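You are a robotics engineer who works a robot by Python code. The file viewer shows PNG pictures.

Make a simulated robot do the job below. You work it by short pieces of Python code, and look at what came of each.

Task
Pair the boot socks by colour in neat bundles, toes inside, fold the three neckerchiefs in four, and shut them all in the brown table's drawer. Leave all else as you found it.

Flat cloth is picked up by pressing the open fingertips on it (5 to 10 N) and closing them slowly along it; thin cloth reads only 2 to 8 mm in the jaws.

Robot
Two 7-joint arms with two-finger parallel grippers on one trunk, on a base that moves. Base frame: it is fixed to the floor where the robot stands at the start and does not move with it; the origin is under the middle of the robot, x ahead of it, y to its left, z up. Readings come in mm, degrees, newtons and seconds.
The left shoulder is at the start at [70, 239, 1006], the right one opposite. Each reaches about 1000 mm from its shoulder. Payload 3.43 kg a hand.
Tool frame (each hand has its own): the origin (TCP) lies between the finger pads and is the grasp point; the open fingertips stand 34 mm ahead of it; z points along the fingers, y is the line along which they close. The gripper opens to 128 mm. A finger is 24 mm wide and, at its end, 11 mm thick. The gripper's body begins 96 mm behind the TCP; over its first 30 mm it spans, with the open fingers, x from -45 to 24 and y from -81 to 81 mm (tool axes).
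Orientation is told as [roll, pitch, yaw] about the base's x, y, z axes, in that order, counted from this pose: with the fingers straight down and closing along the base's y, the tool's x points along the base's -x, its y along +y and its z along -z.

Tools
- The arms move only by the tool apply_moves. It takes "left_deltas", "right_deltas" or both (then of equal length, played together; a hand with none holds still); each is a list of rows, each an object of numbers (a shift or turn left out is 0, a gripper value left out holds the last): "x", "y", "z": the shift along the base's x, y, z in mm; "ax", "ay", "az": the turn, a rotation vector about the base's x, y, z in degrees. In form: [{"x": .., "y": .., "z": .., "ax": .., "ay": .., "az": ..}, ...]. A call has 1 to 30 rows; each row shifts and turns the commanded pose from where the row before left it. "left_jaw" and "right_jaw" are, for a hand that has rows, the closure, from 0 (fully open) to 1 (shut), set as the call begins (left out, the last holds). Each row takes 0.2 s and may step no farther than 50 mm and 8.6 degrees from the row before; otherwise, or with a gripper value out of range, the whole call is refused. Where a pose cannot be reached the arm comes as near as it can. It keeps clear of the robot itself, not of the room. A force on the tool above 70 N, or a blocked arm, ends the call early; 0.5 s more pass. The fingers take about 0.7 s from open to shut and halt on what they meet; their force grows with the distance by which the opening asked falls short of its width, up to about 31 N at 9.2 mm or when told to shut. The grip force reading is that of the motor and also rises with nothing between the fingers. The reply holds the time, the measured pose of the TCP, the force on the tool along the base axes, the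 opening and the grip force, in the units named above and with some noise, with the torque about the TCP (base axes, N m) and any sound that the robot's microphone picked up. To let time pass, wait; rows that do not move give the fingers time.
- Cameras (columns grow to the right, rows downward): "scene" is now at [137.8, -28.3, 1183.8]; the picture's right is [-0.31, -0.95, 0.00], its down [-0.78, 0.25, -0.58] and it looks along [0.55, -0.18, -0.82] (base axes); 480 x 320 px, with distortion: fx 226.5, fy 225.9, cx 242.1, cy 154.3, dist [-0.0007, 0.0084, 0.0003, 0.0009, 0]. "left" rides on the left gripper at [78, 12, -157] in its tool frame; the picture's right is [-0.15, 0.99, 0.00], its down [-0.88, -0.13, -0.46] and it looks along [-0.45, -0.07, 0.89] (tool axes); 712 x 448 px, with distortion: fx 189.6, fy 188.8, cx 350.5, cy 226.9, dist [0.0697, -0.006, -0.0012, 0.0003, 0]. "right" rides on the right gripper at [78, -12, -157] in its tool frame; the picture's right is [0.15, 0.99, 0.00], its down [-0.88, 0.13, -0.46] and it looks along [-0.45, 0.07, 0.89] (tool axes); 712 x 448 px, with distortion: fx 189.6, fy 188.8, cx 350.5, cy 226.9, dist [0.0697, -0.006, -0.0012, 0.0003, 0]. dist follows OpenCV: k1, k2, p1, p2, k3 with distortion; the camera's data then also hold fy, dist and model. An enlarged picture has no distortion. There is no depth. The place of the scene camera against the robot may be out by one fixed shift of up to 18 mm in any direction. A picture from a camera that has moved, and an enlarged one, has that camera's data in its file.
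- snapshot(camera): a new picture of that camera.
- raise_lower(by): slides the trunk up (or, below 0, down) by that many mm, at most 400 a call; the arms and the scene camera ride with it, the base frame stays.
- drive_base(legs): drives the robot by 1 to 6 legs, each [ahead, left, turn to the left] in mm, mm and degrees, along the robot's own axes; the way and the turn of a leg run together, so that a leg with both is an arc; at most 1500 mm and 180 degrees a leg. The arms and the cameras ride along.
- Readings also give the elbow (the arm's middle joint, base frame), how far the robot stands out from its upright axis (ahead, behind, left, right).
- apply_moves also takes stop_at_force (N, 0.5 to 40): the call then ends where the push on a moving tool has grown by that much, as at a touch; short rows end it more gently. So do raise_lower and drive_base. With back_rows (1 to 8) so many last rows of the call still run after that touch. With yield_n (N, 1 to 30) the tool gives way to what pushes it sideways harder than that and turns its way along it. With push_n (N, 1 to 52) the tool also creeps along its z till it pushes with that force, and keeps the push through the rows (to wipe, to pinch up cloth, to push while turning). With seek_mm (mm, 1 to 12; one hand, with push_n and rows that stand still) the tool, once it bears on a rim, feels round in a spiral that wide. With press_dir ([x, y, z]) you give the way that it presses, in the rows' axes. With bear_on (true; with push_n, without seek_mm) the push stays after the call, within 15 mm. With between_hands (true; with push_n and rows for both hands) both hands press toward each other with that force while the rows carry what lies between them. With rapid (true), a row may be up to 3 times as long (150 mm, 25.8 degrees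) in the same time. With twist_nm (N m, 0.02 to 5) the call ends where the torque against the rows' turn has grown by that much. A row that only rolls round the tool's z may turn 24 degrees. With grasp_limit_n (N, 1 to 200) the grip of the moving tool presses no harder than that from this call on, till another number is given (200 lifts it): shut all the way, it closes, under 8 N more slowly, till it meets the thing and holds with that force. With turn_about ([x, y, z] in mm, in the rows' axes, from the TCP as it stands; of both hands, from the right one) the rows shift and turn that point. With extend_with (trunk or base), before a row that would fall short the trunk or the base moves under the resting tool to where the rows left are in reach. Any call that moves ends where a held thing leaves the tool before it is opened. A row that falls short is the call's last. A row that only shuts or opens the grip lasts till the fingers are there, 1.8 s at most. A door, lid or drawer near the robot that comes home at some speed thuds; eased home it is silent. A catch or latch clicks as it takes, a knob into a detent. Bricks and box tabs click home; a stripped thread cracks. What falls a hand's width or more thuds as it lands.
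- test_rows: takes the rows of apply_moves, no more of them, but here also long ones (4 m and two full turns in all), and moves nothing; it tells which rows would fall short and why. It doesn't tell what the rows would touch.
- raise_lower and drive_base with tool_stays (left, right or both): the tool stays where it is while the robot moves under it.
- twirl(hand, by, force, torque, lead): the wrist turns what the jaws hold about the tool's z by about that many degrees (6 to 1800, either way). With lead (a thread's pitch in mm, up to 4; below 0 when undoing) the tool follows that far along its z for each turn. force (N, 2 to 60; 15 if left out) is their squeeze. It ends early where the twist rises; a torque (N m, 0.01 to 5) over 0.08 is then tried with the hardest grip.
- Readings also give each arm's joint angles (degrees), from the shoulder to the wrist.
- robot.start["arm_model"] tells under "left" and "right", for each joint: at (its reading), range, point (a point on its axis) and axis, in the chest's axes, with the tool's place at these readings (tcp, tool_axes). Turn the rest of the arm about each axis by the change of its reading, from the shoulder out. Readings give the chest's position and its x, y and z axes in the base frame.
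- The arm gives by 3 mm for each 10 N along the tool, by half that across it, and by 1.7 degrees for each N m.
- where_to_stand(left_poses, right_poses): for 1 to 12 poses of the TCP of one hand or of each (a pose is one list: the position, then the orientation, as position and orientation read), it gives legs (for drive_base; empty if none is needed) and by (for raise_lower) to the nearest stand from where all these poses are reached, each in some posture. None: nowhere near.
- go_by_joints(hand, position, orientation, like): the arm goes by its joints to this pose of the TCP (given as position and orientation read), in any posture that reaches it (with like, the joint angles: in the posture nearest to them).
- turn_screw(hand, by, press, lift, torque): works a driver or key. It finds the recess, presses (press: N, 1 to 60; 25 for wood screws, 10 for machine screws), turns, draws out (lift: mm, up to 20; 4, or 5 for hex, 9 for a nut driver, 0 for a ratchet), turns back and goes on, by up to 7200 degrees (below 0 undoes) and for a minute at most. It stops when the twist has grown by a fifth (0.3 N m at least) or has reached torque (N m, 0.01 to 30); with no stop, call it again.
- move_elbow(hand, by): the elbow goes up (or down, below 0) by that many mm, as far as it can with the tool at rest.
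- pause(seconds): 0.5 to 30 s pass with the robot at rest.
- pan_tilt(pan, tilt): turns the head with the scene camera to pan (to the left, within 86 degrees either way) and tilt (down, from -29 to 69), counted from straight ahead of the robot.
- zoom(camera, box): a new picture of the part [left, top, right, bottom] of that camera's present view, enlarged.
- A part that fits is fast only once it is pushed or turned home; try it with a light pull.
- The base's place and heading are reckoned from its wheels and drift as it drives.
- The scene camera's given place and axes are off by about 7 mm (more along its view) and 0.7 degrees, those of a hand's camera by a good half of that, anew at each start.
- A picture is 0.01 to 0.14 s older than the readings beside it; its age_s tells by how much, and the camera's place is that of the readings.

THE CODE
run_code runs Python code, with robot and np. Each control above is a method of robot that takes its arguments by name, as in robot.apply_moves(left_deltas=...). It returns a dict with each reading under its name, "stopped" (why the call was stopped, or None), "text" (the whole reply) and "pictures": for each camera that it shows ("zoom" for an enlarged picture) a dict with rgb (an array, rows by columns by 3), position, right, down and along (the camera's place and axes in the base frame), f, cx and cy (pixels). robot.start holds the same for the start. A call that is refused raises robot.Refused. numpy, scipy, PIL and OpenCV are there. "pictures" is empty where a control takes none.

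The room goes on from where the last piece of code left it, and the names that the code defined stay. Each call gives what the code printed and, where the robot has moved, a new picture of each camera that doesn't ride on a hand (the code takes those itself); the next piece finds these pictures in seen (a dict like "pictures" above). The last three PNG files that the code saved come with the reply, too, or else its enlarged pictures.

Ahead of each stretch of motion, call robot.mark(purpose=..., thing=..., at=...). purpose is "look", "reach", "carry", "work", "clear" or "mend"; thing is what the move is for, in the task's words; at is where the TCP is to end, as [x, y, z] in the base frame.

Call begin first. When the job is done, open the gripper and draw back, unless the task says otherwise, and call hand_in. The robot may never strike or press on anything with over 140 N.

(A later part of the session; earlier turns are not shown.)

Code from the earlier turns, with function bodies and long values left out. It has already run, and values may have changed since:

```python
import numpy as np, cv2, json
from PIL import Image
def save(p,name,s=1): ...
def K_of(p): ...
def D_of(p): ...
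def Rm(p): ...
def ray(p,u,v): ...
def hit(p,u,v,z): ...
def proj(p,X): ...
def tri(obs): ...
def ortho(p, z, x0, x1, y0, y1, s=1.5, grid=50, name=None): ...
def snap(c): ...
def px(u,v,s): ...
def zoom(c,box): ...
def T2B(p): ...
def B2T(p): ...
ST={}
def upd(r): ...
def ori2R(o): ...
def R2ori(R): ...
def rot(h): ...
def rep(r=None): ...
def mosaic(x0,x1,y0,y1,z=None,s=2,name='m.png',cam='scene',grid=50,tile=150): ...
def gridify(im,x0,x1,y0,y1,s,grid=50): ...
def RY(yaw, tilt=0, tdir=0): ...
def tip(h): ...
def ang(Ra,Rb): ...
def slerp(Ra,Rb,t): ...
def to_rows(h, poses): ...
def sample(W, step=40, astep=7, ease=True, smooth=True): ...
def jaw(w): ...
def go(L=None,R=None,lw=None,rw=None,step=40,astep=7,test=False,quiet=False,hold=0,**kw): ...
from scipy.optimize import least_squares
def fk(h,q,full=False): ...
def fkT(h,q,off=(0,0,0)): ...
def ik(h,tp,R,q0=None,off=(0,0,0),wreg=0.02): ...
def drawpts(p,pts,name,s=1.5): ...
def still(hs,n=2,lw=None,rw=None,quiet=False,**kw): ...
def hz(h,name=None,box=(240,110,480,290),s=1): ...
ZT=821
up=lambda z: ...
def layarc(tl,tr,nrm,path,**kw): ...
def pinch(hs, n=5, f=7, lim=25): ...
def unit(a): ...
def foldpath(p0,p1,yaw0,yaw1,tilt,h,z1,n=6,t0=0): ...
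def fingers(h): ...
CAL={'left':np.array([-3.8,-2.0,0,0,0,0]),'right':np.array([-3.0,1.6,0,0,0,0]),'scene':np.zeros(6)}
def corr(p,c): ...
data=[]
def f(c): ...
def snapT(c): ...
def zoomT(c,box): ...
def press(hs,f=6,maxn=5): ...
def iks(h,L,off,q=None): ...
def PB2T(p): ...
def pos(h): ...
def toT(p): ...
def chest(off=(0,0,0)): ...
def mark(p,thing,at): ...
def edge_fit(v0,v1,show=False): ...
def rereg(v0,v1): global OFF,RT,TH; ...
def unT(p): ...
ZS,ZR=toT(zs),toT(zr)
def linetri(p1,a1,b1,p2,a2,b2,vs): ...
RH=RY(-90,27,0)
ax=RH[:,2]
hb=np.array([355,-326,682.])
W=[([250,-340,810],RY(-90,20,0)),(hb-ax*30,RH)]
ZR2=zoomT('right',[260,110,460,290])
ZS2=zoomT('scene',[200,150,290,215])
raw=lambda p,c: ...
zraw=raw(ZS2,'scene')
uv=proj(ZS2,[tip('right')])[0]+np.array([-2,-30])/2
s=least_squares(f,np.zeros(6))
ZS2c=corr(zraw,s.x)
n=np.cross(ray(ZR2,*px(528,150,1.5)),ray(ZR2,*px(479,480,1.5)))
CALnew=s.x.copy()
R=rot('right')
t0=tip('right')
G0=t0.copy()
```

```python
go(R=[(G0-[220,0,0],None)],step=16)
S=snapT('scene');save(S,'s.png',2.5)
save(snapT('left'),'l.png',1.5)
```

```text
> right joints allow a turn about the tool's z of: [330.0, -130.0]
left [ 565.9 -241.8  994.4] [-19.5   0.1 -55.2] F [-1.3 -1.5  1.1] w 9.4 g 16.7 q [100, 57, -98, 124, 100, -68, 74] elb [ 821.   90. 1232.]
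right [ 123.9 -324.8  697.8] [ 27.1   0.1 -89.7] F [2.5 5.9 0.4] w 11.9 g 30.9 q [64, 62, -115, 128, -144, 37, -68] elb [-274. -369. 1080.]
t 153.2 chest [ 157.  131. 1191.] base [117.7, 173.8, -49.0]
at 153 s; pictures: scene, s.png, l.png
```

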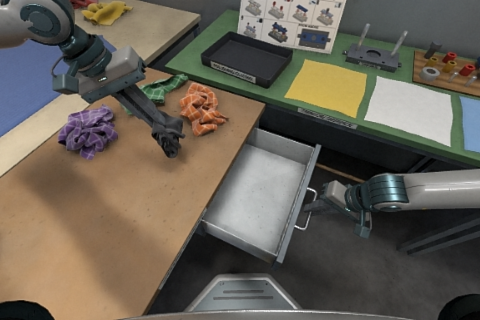

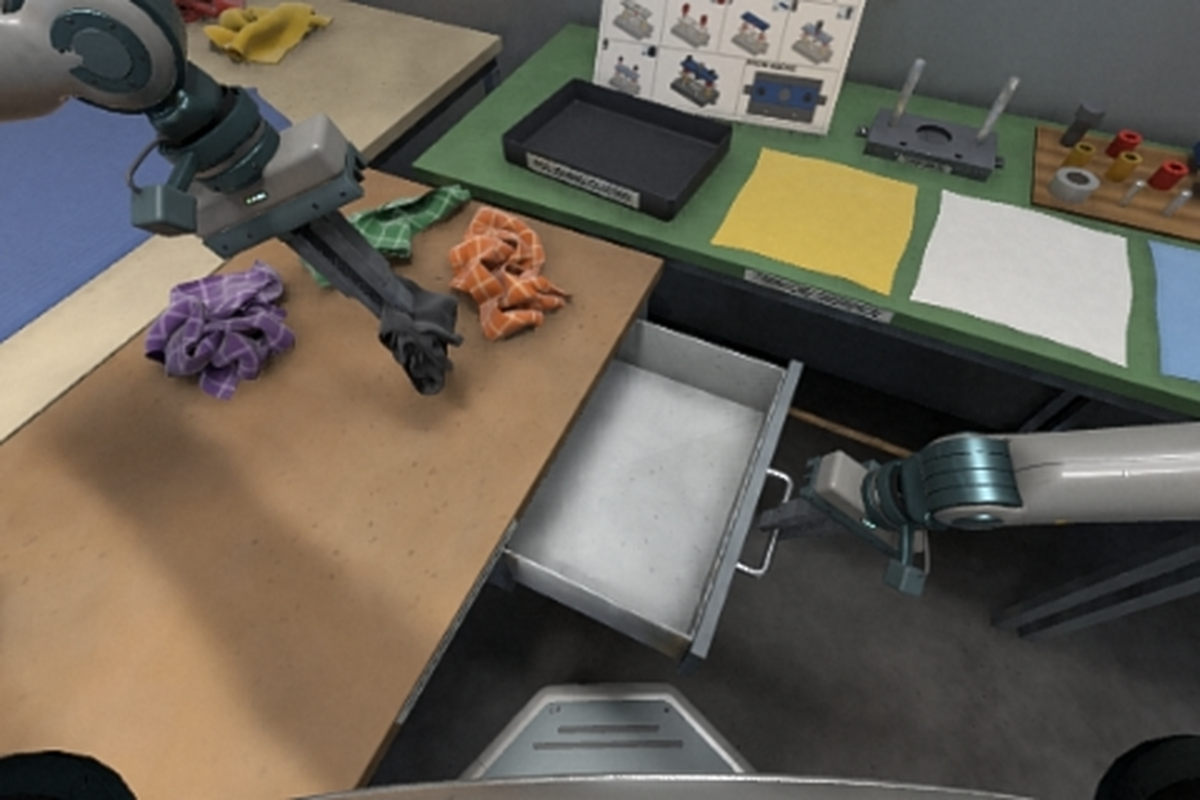

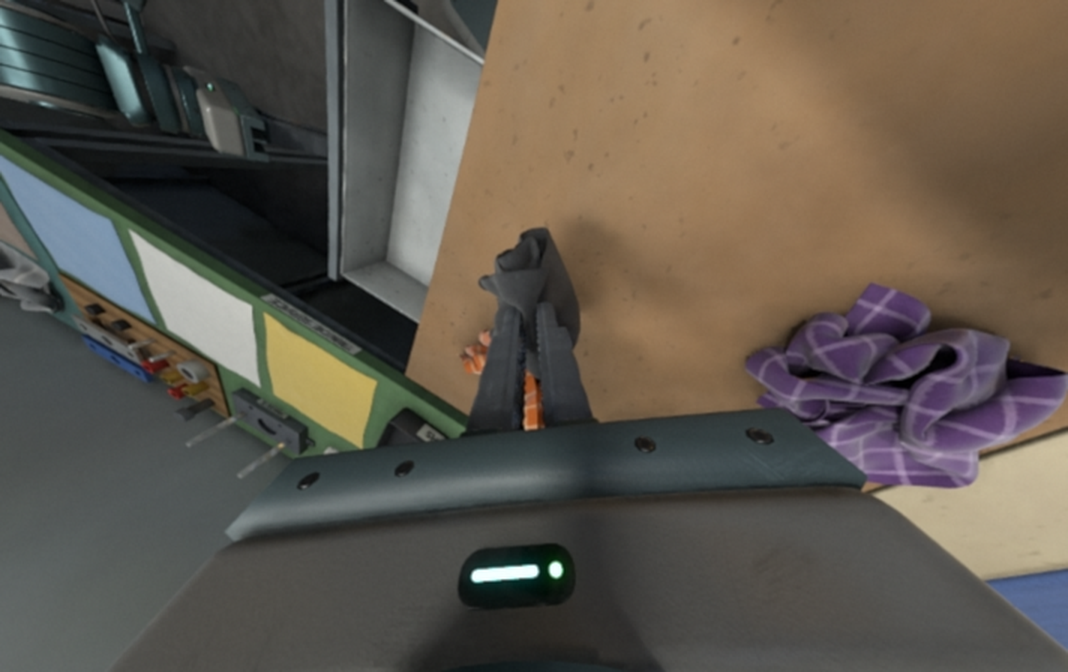

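```python
go(R=[(G0+[-320,2.5,0],None)],step=10,stop_at_force=6)
print(G0-tip('right'))
S=snapT('scene');save(S,'s.png',2.5)
```

```text
> right joints allow a turn about the tool's z of: [270.0, -110.0]
left [ 565.6 -242.   994.5] [-19.5   0.1 -55.2] F [-1.  -1.4  0.4] w 9.4 g 16.8 q [100, 57, -98, 124, 100, -68, 74] elb [ 821.   90. 1232.]
right [  23.1 -324.4  697.9] [ 27.    0.1 -89.8] F [2.5 2.4 0.4] w 11.9 g 31.0 q [65, 76, -119, 128, -138, 28, -84] elb [-351. -310. 1120.]
t 157.9 chest [ 156.  131. 1190.] base [117.7, 173.8, -49.0]
[ 3.20941499e+02 -1.26656683e+00 -2.69403249e-02]
at 158 s; pictures: scene, s.png
```

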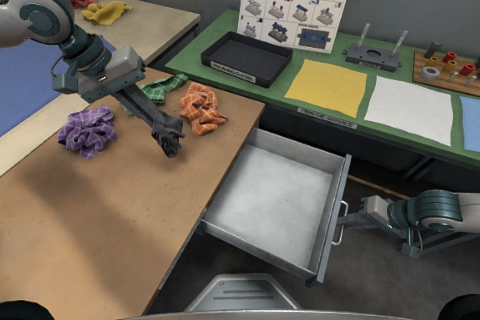

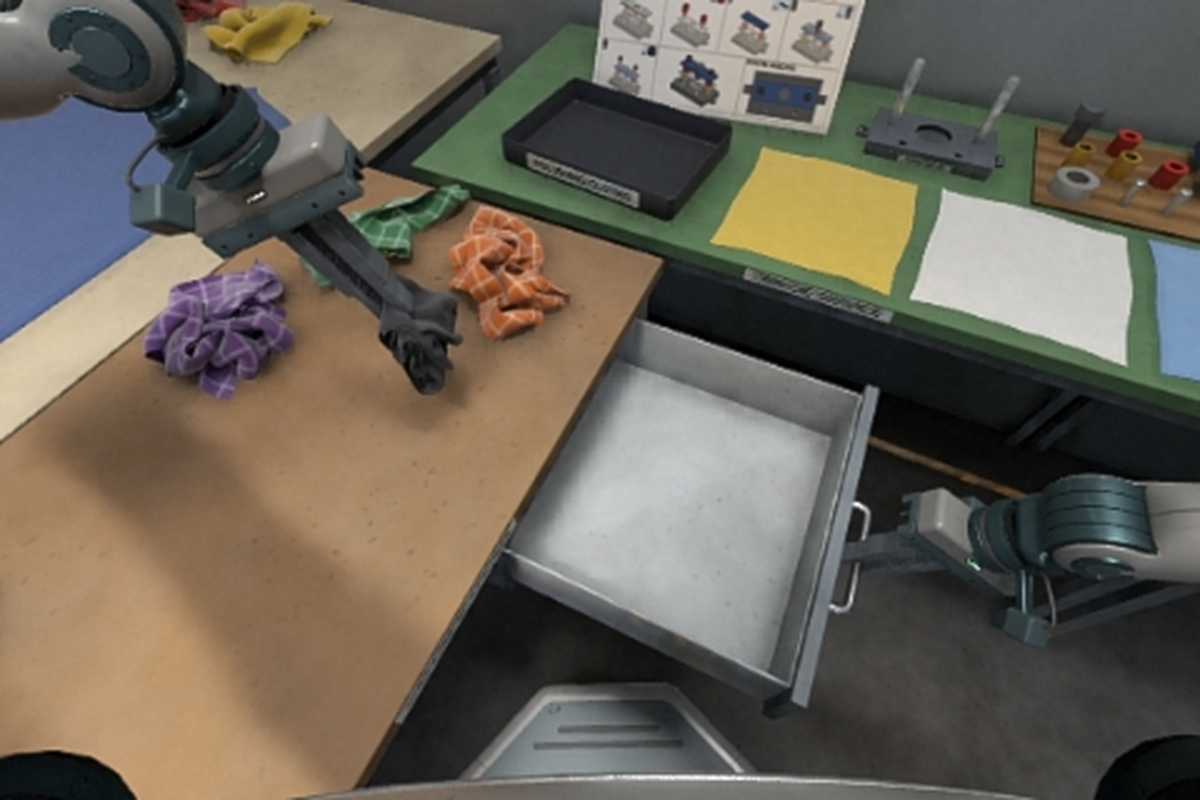

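```python
mark('clear','drawer',[-20,-370,950])
t0=tip('right')
go(R=[(t0-ax*2,None)],rw=29,quiet=True,hold=1)
go(R=[(t0-ax*55,None),([-20,-360,800],RY(-90,15,0)),([-10,-390,930],RY(-85))],step=45)
CAL['scene']=CALnew
ZS=zoomT('scene',[190,120,370,295]);save(ZS,'zs.png',2)
ZL=zoomT('left',[120,0,360,240]);save(ZL,'zl.png',1.5)
HR=snapT('right');save(HR,'r.png',1.5)
```

```text
> right joints allow a turn about the tool's z of: [270.0, -70.0]
left [ 565.3 -242.   994.7] [-19.5   0.  -55.2] F [-1.4 -1.   0.7] w 9.4 g 16.8 q [100, 57, -98, 124, 100, -69, 74] elb [ 821.   90. 1231.]
right [  -9.7 -390.   963.6] [  0.4  -0.1 -84.6] F [-0.3  0.3  0.1] w 28.8 g 0.0 q [102, 77, -101, 138, -88, 88, -100] elb [-347. -322. 1211.]
t 161.5 chest [ 156.  131. 1191.] base [117.7, 173.8, -49.0]
at 161 s; pictures: scene, zs.png, zl.png, r.png
```

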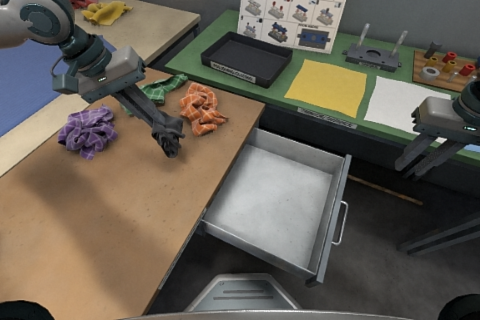

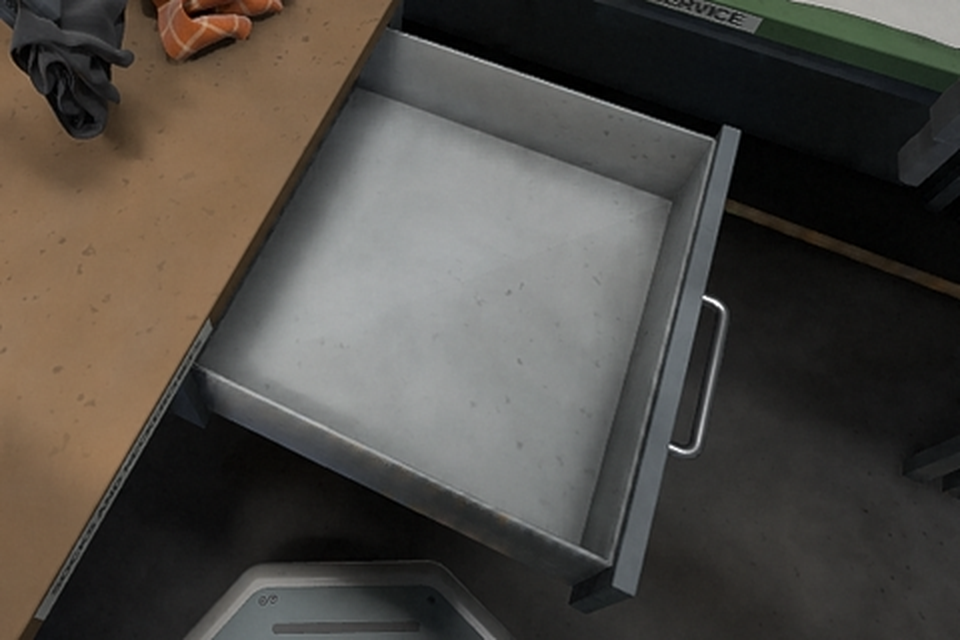

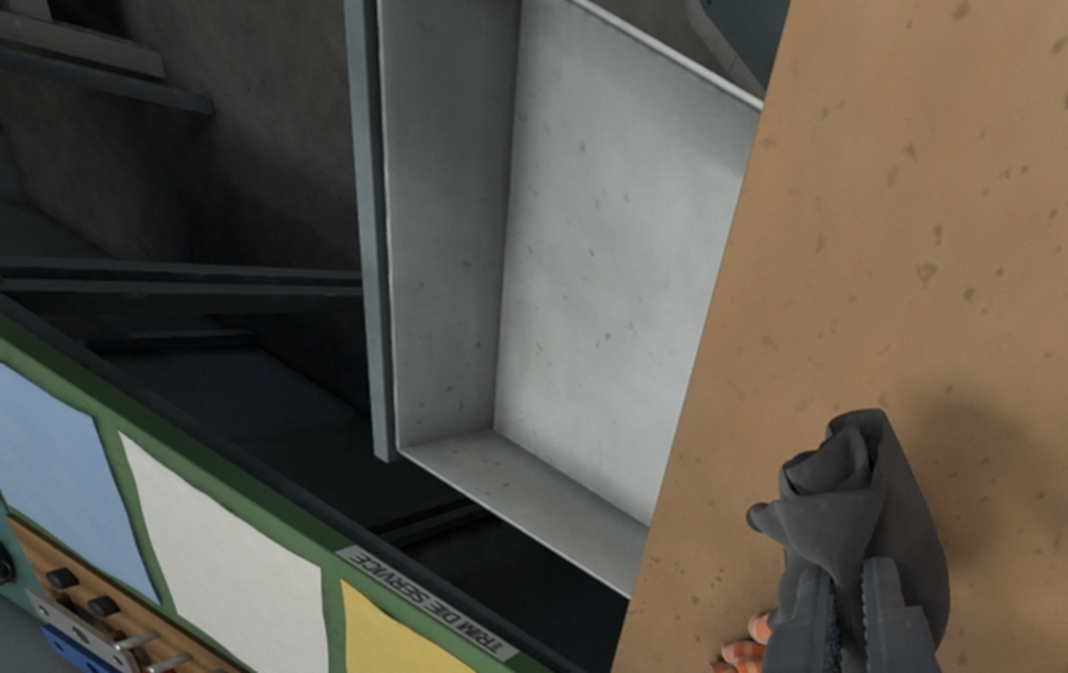

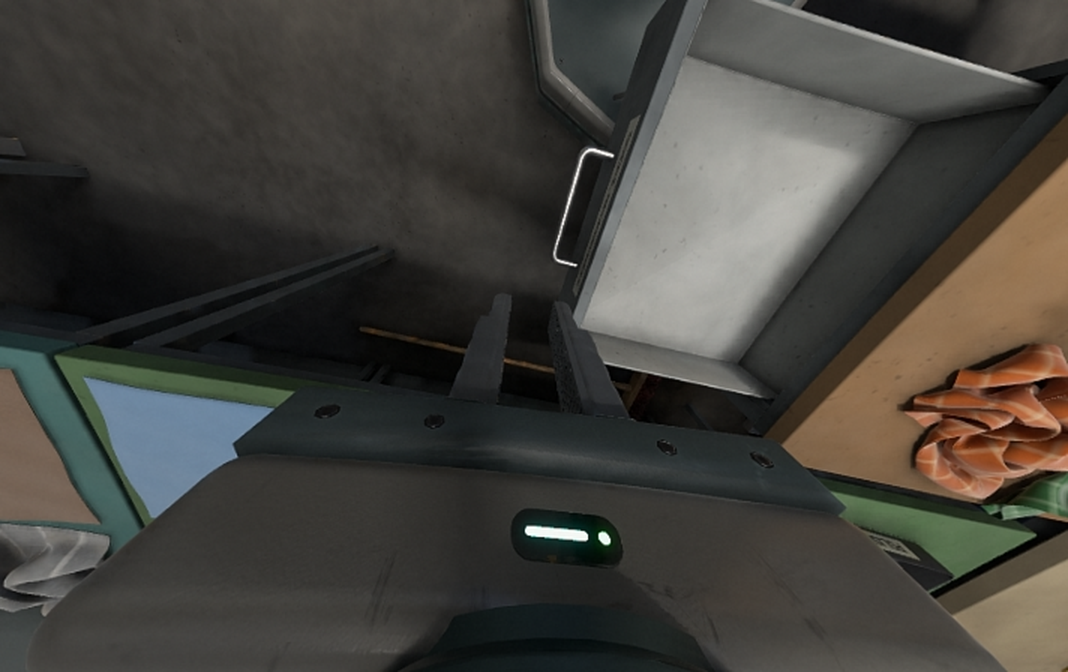

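```python
for a,b in [((671,201),(494,429)),((713,141),(400,448)),((741,130),(375,456))]:
    X,e=tri([(ZS,*px(*a,2)),(ZL,*px(*b,1.5))]); print(X.round(1),np.round(e,1))
for z in (630,637,645):
    print(z,hit(HR,*px(917,123,1.5),z).round(),hit(HR,*px(737,363,1.5),z).round(),hit(ZS,*px(671,201,2),z).round(),hit(ZS,*px(360,88,2),z).round())
for z in (745,752):
    print(z,hit(ZS,*px(610,562,2),z).round(),hit(ZS,*px(198,367,2),z).round(),hit(ZS,*px(713,141,2),z).round(),hit(ZS,*px(388,31,2),z).round())
```

```text
[  87.5 -512.4  633.1] [2. 2.]
[  86.9 -513.5  744.3] [4.3 4.3]
[  68.1 -529.8  753.7] [3.3 3.3]
630 [ 447. -135.  630.] [ 446. -513.  630.] [  87. -517.  630.] [ 436. -515.  630.]
637 [ 440. -137.  637.] [ 440. -510.  637.] [  88. -512.  637.] [ 434. -511.  637.]
645 [ 433. -140.  645.] [ 432. -507.  645.] [  90. -507.  645.] [ 432. -505.  645.]
745 [  86. -143.  745.] [ 412. -143.  745.] [  87. -518.  745.] [ 408. -515.  745.]
752 [  87. -142.  752.] [ 410. -142.  752.] [  89. -513.  752.] [ 406. -509.  752.]
at 161 s; pictures: none, as the robot has not moved
```

```python
ZD=634
mark('carry','dark sock bundle',[322,-385,682])
Rl=RY(0,18,-90)
W=[([400,-380,950],RY(-25,18,-115)),([322,-440,880],Rl),([322,-452,ZD+105],Rl)]
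go(L=W+[([322,-425,ZD+55],Rl),([322,-395,ZD+18],Rl)],test=True)
go(L=W,step=40)
Z=zoomT('scene',[190,100,370,240]);save(Z,'z.png',2)
save(snapT('right'),'r.png',1.5)
```

```text
16 rows: every row is in reach
  > left joints allow a turn about the tool's z of: [350.0, -60.0]
left [ 321.9 -441.9  770.7] [-17.8   0.   -0.4] F [-0.9 -1.4  0. ] w 9.4 g 16.3 q [82, 6, -110, 94, 62, -63, 163] elb [ 595. -203. 1119.]
right [ -10.2 -390.3  963.4] [  0.4  -0.1 -84.6] F [-0.2 -0.5  0.6] w 28.8 g 0.0 q [103, 77, -103, 138, -88, 87, -99] elb [-346. -323. 1214.]
t 164.9 chest [ 155.  129. 1191.] base [117.7, 173.8, -49.0]
at 165 s; pictures: scene, z.png, r.png
```

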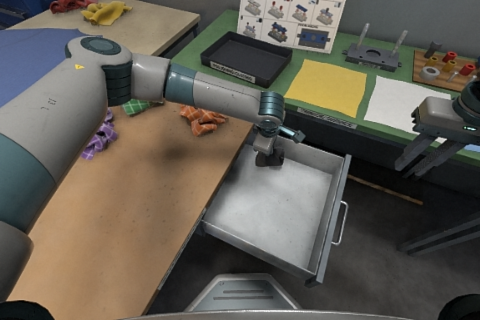

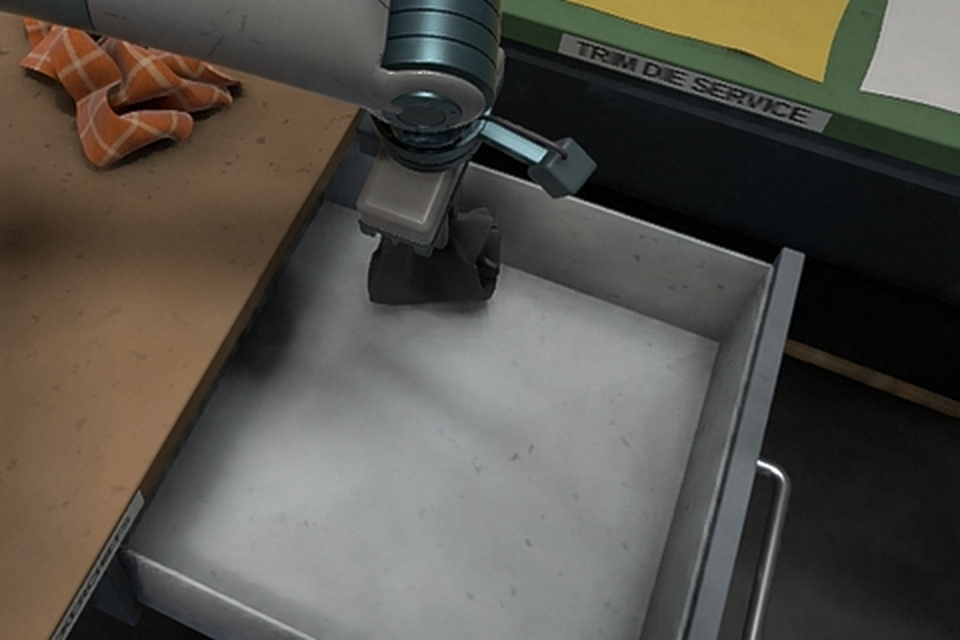

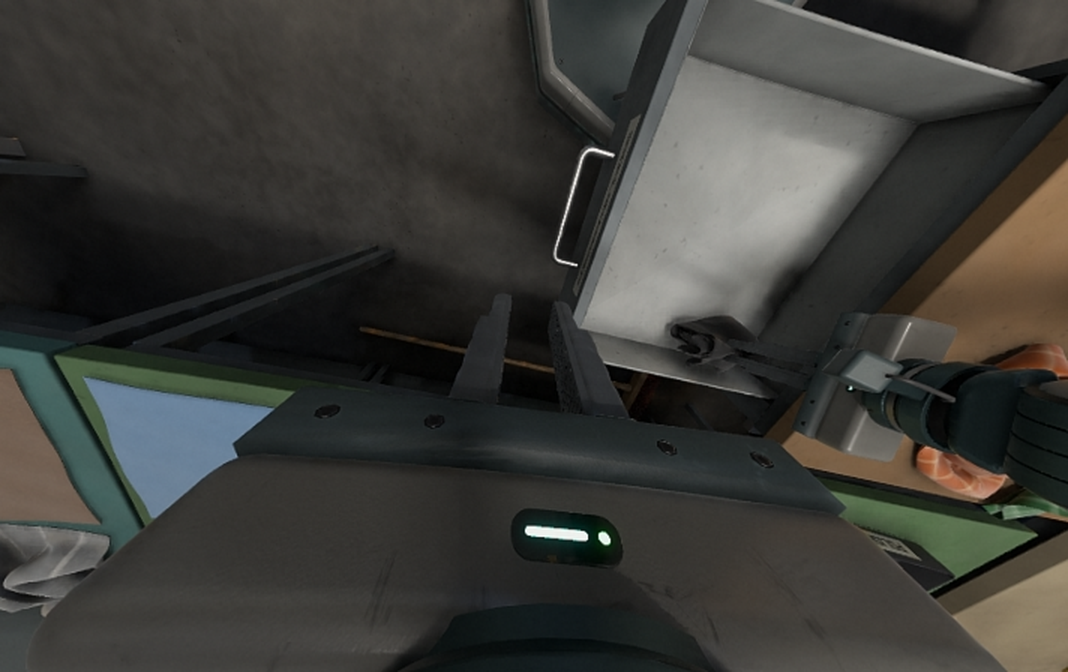

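```python
W=[([322,-456,ZD+78],Rl),([322,-438,ZD+50],RY(0,22,-90)),([322,-410,ZD+24],RY(0,28,-90)),([322,-402,ZD+15],RY(0,30,-90))]
go(L=W,step=20)
t0=tip('left');zax=rot('left')[:,2]
mark('clear','dark sock bundle',[320,-330,900])
go(L=[(t0+up(5)-zax*2,None)],lw=26,quiet=True,hold=1)
go(L=[(t0+up(10)-zax*45,None),([320,-330,870],RY(-10,10,-90))],step=40)
Z=zoomT('scene',[210,110,330,200]);save(Z,'z.png',2)
hz('left','l.png',box=(200,80,520,300));
```

```text
> left joints allow a turn about the tool's z of: [360.0, -70.0]
left [ 320.7 -385.8  683.2] [-31.    0.2   0.5] F [-0.9 -3.4 10.9] w 9.7 g 18.4 q [58, 14, -102, 103, 24, -71, 169] elb [ 619. -119.  965.]
right [ -10.4 -390.2  963.3] [  0.4  -0.1 -84.6] F [-0.4 -0.5  0.5] w 28.8 g 0.1 q [103, 77, -103, 138, -88, 87, -100] elb [-346. -324. 1214.]
t 167.3 chest [ 155.  130. 1192.] base [117.7, 173.7, -49.0]
  > left joints allow a turn about the tool's z of: [330.0, -20.0]
left [ 320.3 -324.5  902.7] [ -9.8  -1.9 -10. ] F [-0.6 -0.9 -0.1] w 25.9 g 0.1 q [74, 13, -80, 118, 68, -100, 155] elb [ 633. -169. 1071.]
right [ -10.  -390.3  963.4] [  0.4  -0.1 -84.6] F [ 0.2 -0.7  0. ] w 28.8 g 0.1 q [103, 77, -102, 138, -87, 88, -100] elb [-346. -323. 1209.]
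t 170.3 chest [ 155.  130. 1185.] base [117.7, 173.8, -49.0]
at 170 s; pictures: scene, z.png, l.png
```

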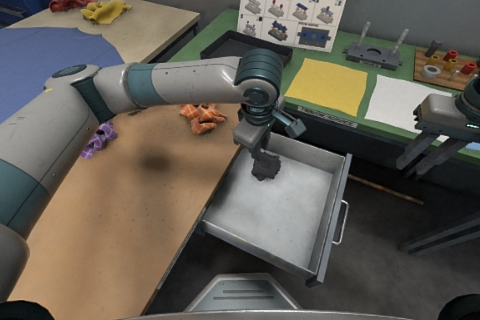

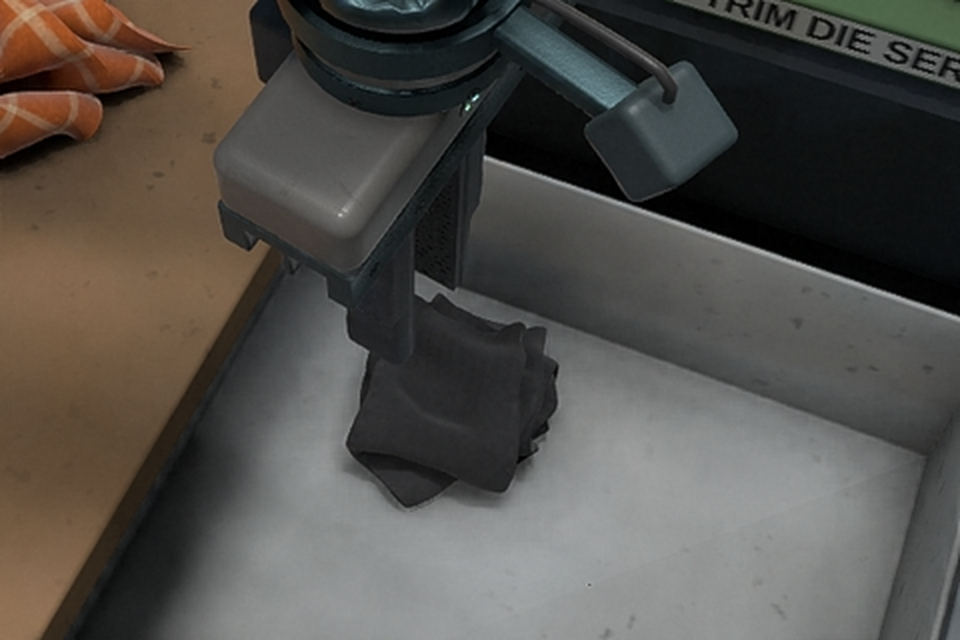

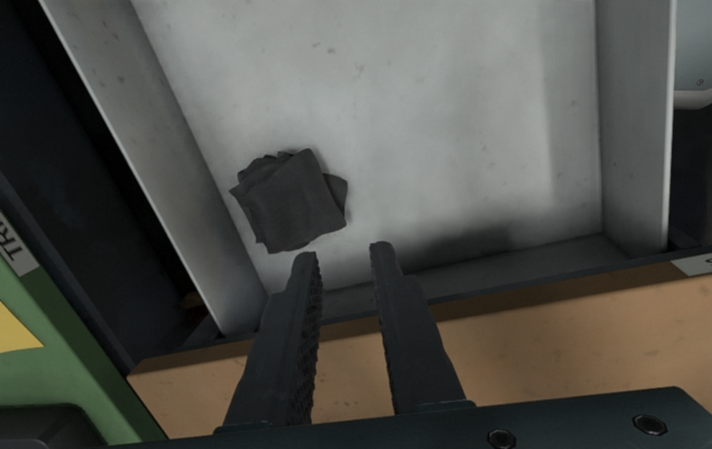

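```python
def look(h,X,r,name=None,s=1):
    p=snapT(h); X=np.array(X,float); c=proj(p,[X])[0]; k=p['f']*r/np.dot(X-p['position'],p['along']); H,W=p['rgb'].shape[:2]
    q=zoomT(h,[max(0,c[0]-k*W/H),max(0,c[1]-k),min(W,c[0]+k*W/H),min(H,c[1]+k)])
    if name:
        im=q['rgb'].astype(float); im=255*(im/255)**gam[0]
        Image.fromarray(im.astype(np.uint8)).resize((int(im.shape[1]*s),int(im.shape[0]*s)),Image.LANCZOS).save(name)
    return q
gam=[0.6]
look('right',[322,-440,655],75,'r.png',1.4);look('left',[322,-440,655],75,'l.png',1.4);look('scene',[322,-440,655],75,'z.png',2);
```

```text
at 170 s; pictures: r.png, l.png, z.png
```

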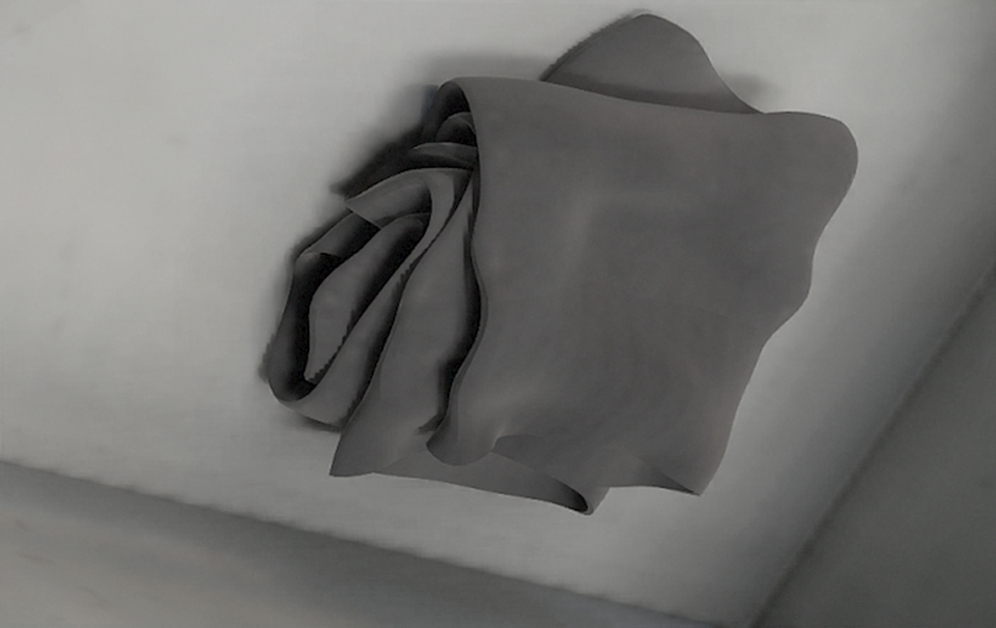

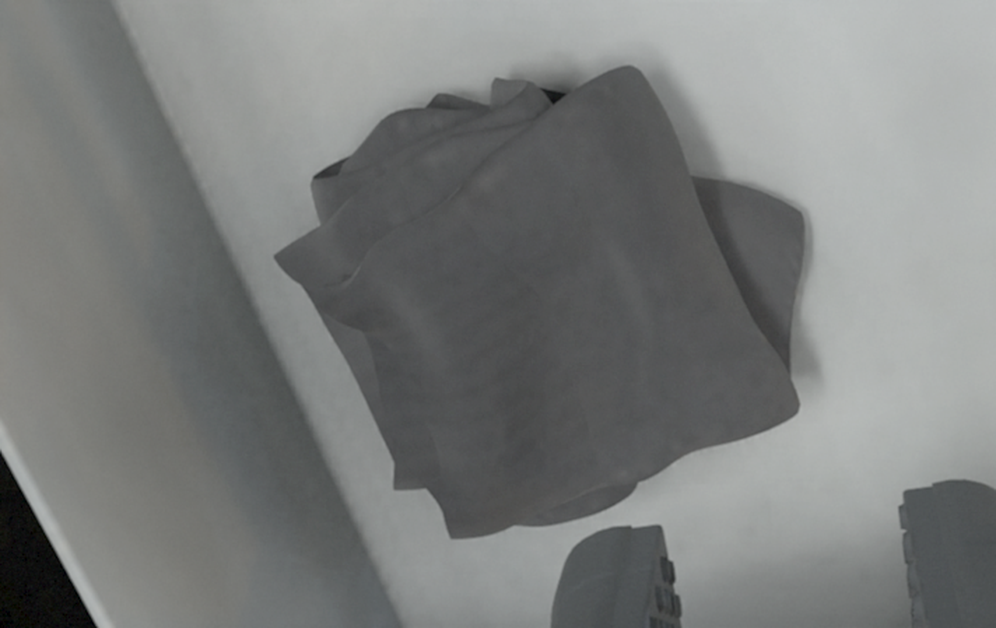

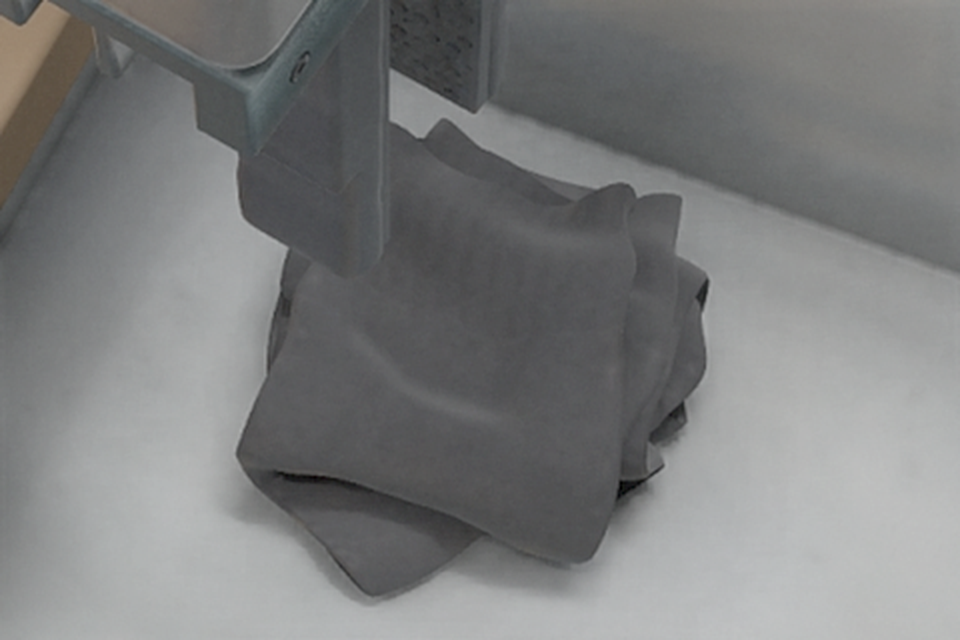

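```python
d=unit(-83); c=np.array([810,245,0.])+d*17
mark('reach','light sock bundle',c+up(868))
W=[([450,-290,935],RY(-20,5,-90)),([680,-110,935],RY(-15,3,-90)),([800,120,925],RY(0,5,-83)),(c+[0,6,885],RY(7,14,-83))]
go(L=W+[(c+up(833),RY(7,14,-83))],test=True)
go(L=W,lw=47,step=48)
ortho(zoomT('left',[200,60,520,300]),ZT+12,720,900,80,300,s=4,name='o.png',grid=25);
```

```text
23 rows: every row is in reach
  > left joints allow a turn about the tool's z of: [230.0, -110.0]
left [810.9 242.7 918.5] [-14.    0.3   6.9] F [-0.3 -1.2 -0.4] w 46.8 g 0.2 q [78, 133, -94, 124, 97, -62, 60] elb [ 593.  555. 1239.]
right [  -8.9 -389.7  963.8] [  0.3  -0.1 -84.6] F [ 0.  -0.3  0.1] w 28.8 g 0.2 q [103, 77, -102, 137, -87, 88, -100] elb [-345. -324. 1209.]
t 175.3 chest [ 156.  133. 1185.] base [117.7, 173.8, -49.0]
at 175 s; pictures: scene, o.png
```

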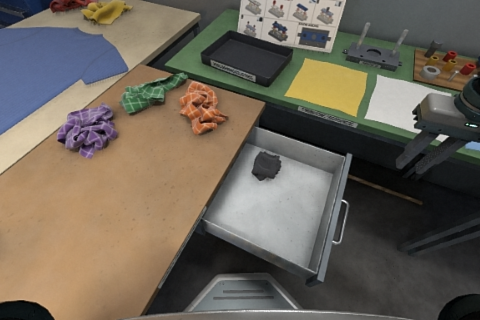

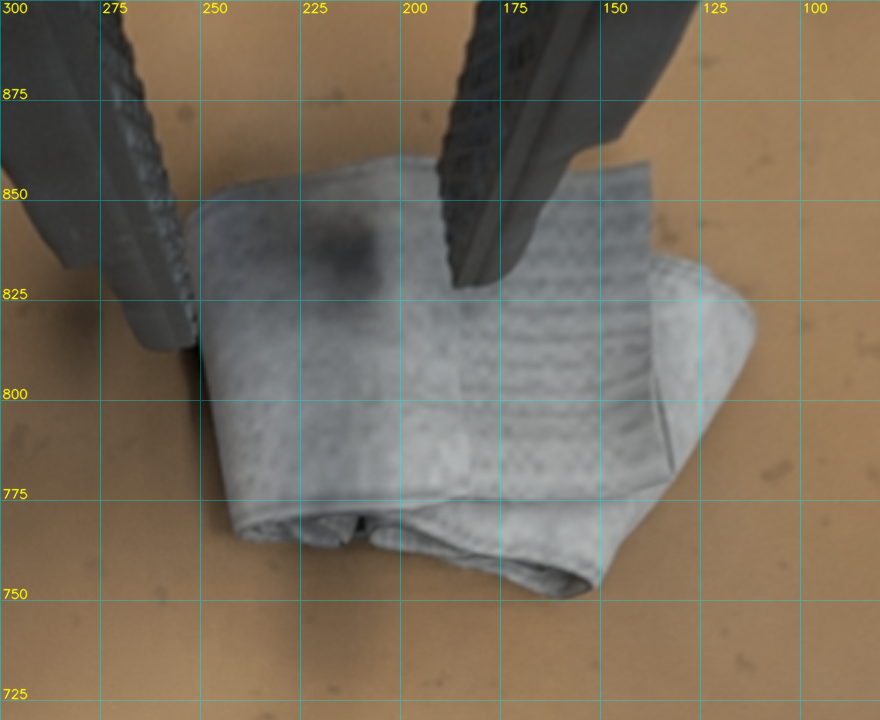

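```python
c=np.array([806,248,0.])+d*19
go(L=[(c+[0,4,862],None),(c+up(845),None)],lw=51,quiet=True,step=25)
go(L=[(c+up(835),None)],push_n=5,hold=2,quiet=True); press(['left'],5,3)
still(['left'],5,lw=0,push_n=5,grasp_limit_n=18)
hz('left','l1.png')
mark('carry','light sock bundle',[165,-380,682])
Rl=RY(0,36,-90)
W=[(c+[0,0,885],RY(7,20,-83)),([800,120,975],RY(0,20,-90)),([680,-110,990],RY(-15,22,-105)),([420,-330,980],RY(-20,28,-110)),([190,-440,880],RY(-8,36,-98)),([168,-462,ZD+122],RY(-5,36,-95))]
go(L=W+[([168,-370,ZD+20],RY(-5,36,-95))],test=True)
go(L=W,step=45)
gam[0]=0.9
look('right',tip('left')-up(40),100,'r.png',1.4);look('scene',tip('left')-up(40),130,'z.png',2);
```

```text
touch [([808.5, 227.9, 829.9], 2.7)]
  > left joints allow a turn about the tool's z of: [230.0, -110.0]
left [807.  235.6 864.4] [-13.9   0.2   6.8] F [-1.1 -1.1  6.4] w 8.3 g 17.5 q [79, 130, -104, 124, 91, -55, 62] elb [ 611.  546. 1225.]
right [  -9.6 -389.8  963.7] [  0.3  -0.1 -84.6] F [-0.1 -0.3  0.3] w 28.8 g 0.0 q [103, 77, -102, 137, -88, 88, -100] elb [-345. -324. 1209.]
t 182.8 chest [ 155.  133. 1185.] base [117.7, 173.8, -49.0]
35 rows: every row is in reach
  > left joints allow a turn about the tool's z of: [360.0, -40.0]
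left [ 170.1 -441.3  781.5] [-35.9   0.   -5. ] F [-1.  -1.8  0.3] w 7.9 g 15.8 q [51, -4, -83, 98, 19, -86, 152] elb [ 484. -154.  920.]
right [ -10.1 -390.3  963.3] [  0.4  -0.1 -84.6] F [-0.3  0.6  0. ] w 28.8 g 0.1 q [104, 77, -102, 138, -87, 88, -99] elb [-346. -324. 1209.]
t 189.7 chest [ 154.  130. 1185.] base [117.7, 173.8, -49.0]
at 190 s; pictures: scene, l1.png, r.png, z.png
```

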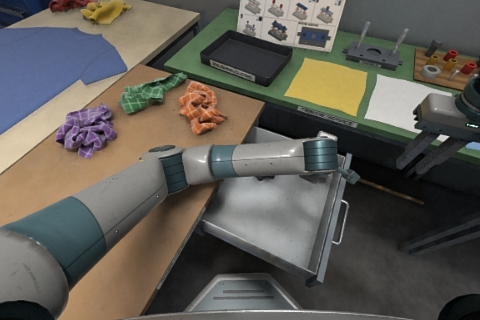

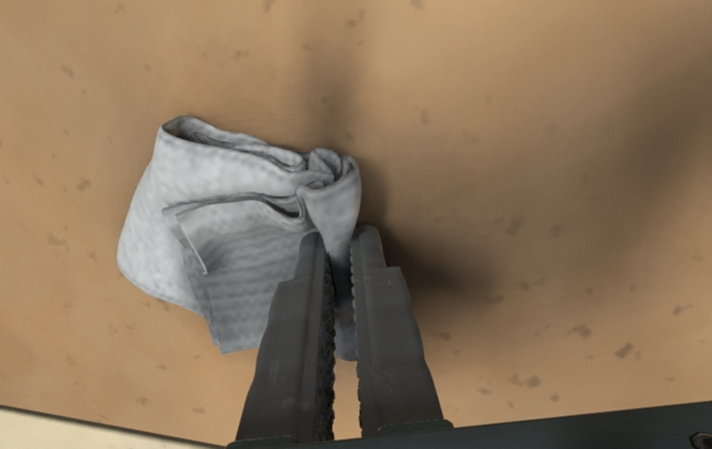

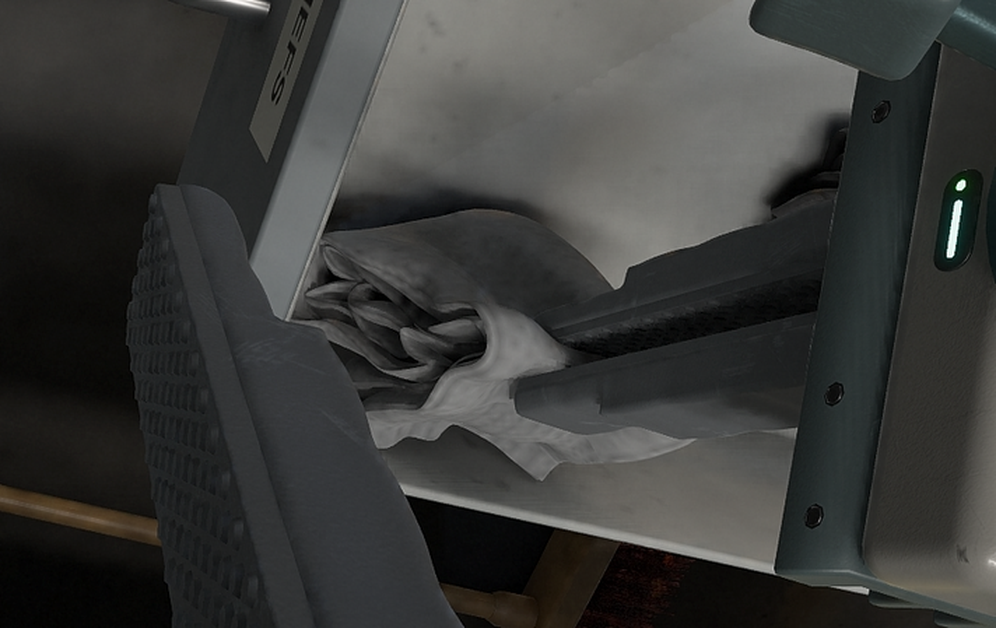

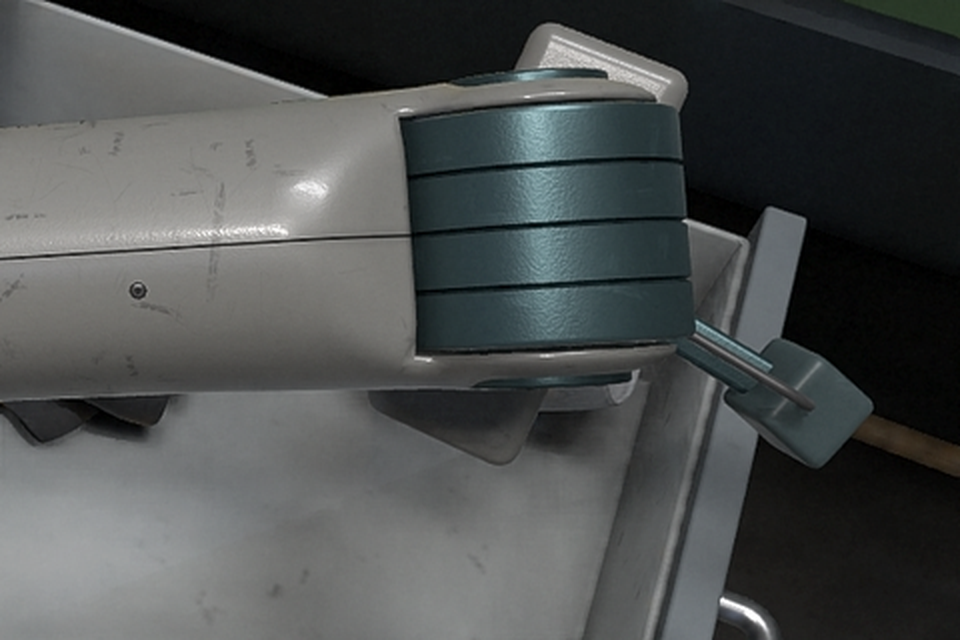

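```python
rep(robot.move_elbow(hand='left',by=170))
Rl=rot('left')
iks('left',[([168,-440,ZD+80],Rl),([168,-370,ZD+20],Rl)],(0,0,0))
look('right',tip('left')-up(40),100,'r.png',1.4);look('scene',tip('left')-up(40),130,'z.png',2);
```

```text
> left hand out of reach, approached as far as the arm can: row 1
left [ 170.4 -441.3  781.3] [-35.9   0.   -5. ] F [-2.6 -2.  -0.2] w 7.9 g 16.2 q [69, -5, -102, 98, 31, -76, 172] elb [ 506. -210. 1025.]
right [ -10.1 -390.3  963.2] [  0.4  -0.1 -84.6] F [-0.1  0.7  0.2] w 28.8 g 0.1 q [103, 77, -102, 138, -87, 88, -99] elb [-346. -324. 1209.]
t 191.1 chest [ 154.  129. 1185.] base [117.7, 173.8, -49.0]
   left [168, -440, 714] [  61.   -4. -101.   97.   25.  -77.  170.] 0.0 [ 505. -193.  976.]
   left [168, -370, 654] [  50.   -0. -102.  102.   13.  -81.  170.] 0.0 [ 510. -139.  904.]
at 191 s; pictures: scene, r.png, z.png
```

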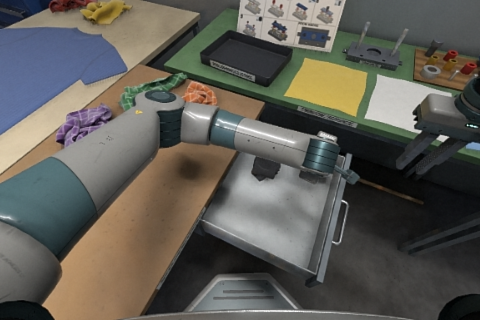

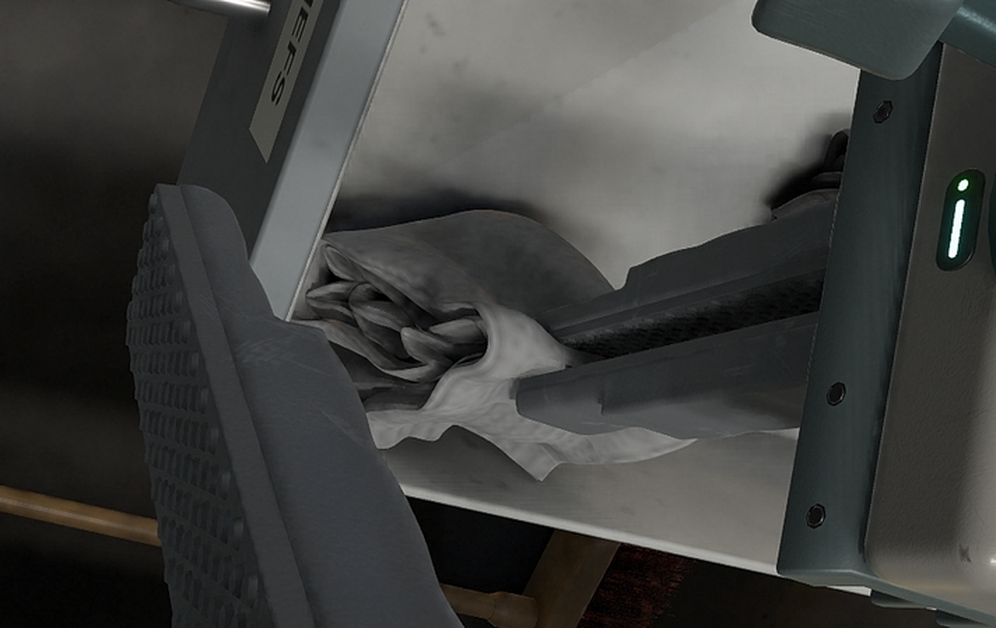

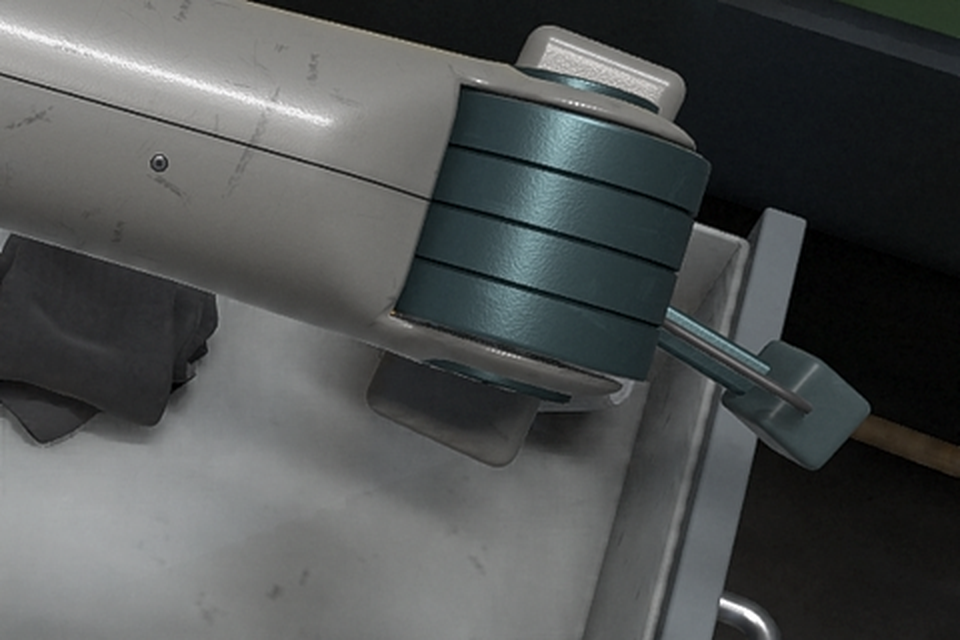

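```python
Rl=RY(-90,24,180)
W=[([165,-450,ZD+150],RY(-45,26,-135)),([142,-452,ZD+125],Rl)]
W2=[([150,-452,ZD+95],Rl),([185,-452,ZD+58],Rl),([225,-452,ZD+28],Rl),([238,-452,ZD+20],Rl)]
iks('left',W+W2,(0,0,0))
go(L=W+W2,test=True)
go(L=W,step=30)
look('right',tip('left')-up(40),100,'r.png',1.4);look('scene',tip('left')-up(40),110,'z.png',2);
```

```text
left [165, -450, 784] [ 75.   0. -97.  93.  62. -61. 118.] 0.0 [ 550. -219. 1071.]
   left [142, -452, 759] [ 70.  -6. -89.  71.  85. -68.  49.] 0.0 [ 500. -225. 1039.]
   left [150, -452, 729] [ 67.  -6. -90.  69.  84. -66.  47.] 0.0 [ 499. -218. 1022.]
   left [185, -452, 692] [ 65.  -3. -91.  67.  84. -64.  42.] 0.0 [ 516. -205. 1003.]
   left [225, -452, 662] [ 63.  -0. -91.  65.  85. -63.  36.] 0.0 [ 535. -192.  991.]
   left [238, -452, 654] [ 62.   1. -91.  64.  85. -63.  34.] 0.0 [ 540. -188.  987.]
18 rows: every row is in reach
  > left joints allow a turn about the tool's z of: [220.0, -120.0]
left [ 155.9 -452.3  790.6] [-24.3   0.1 -90. ] F [-1.2 -1.2  1.5] w 7.9 g 16.8 q [74, -6, -96, 72, 91, -62, 50] elb [ 505. -226. 1065.]
right [ -10.1 -390.2  963.3] [  0.4  -0.1 -84.6] F [0.1 0.4 0.5] w 28.8 g 0.0 q [103, 77, -102, 138, -87, 88, -99] elb [-346. -324. 1209.]
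t 194.5 chest [ 154.  129. 1185.] base [117.7, 173.8, -49.0]
at 195 s; pictures: scene, r.png, z.png
```

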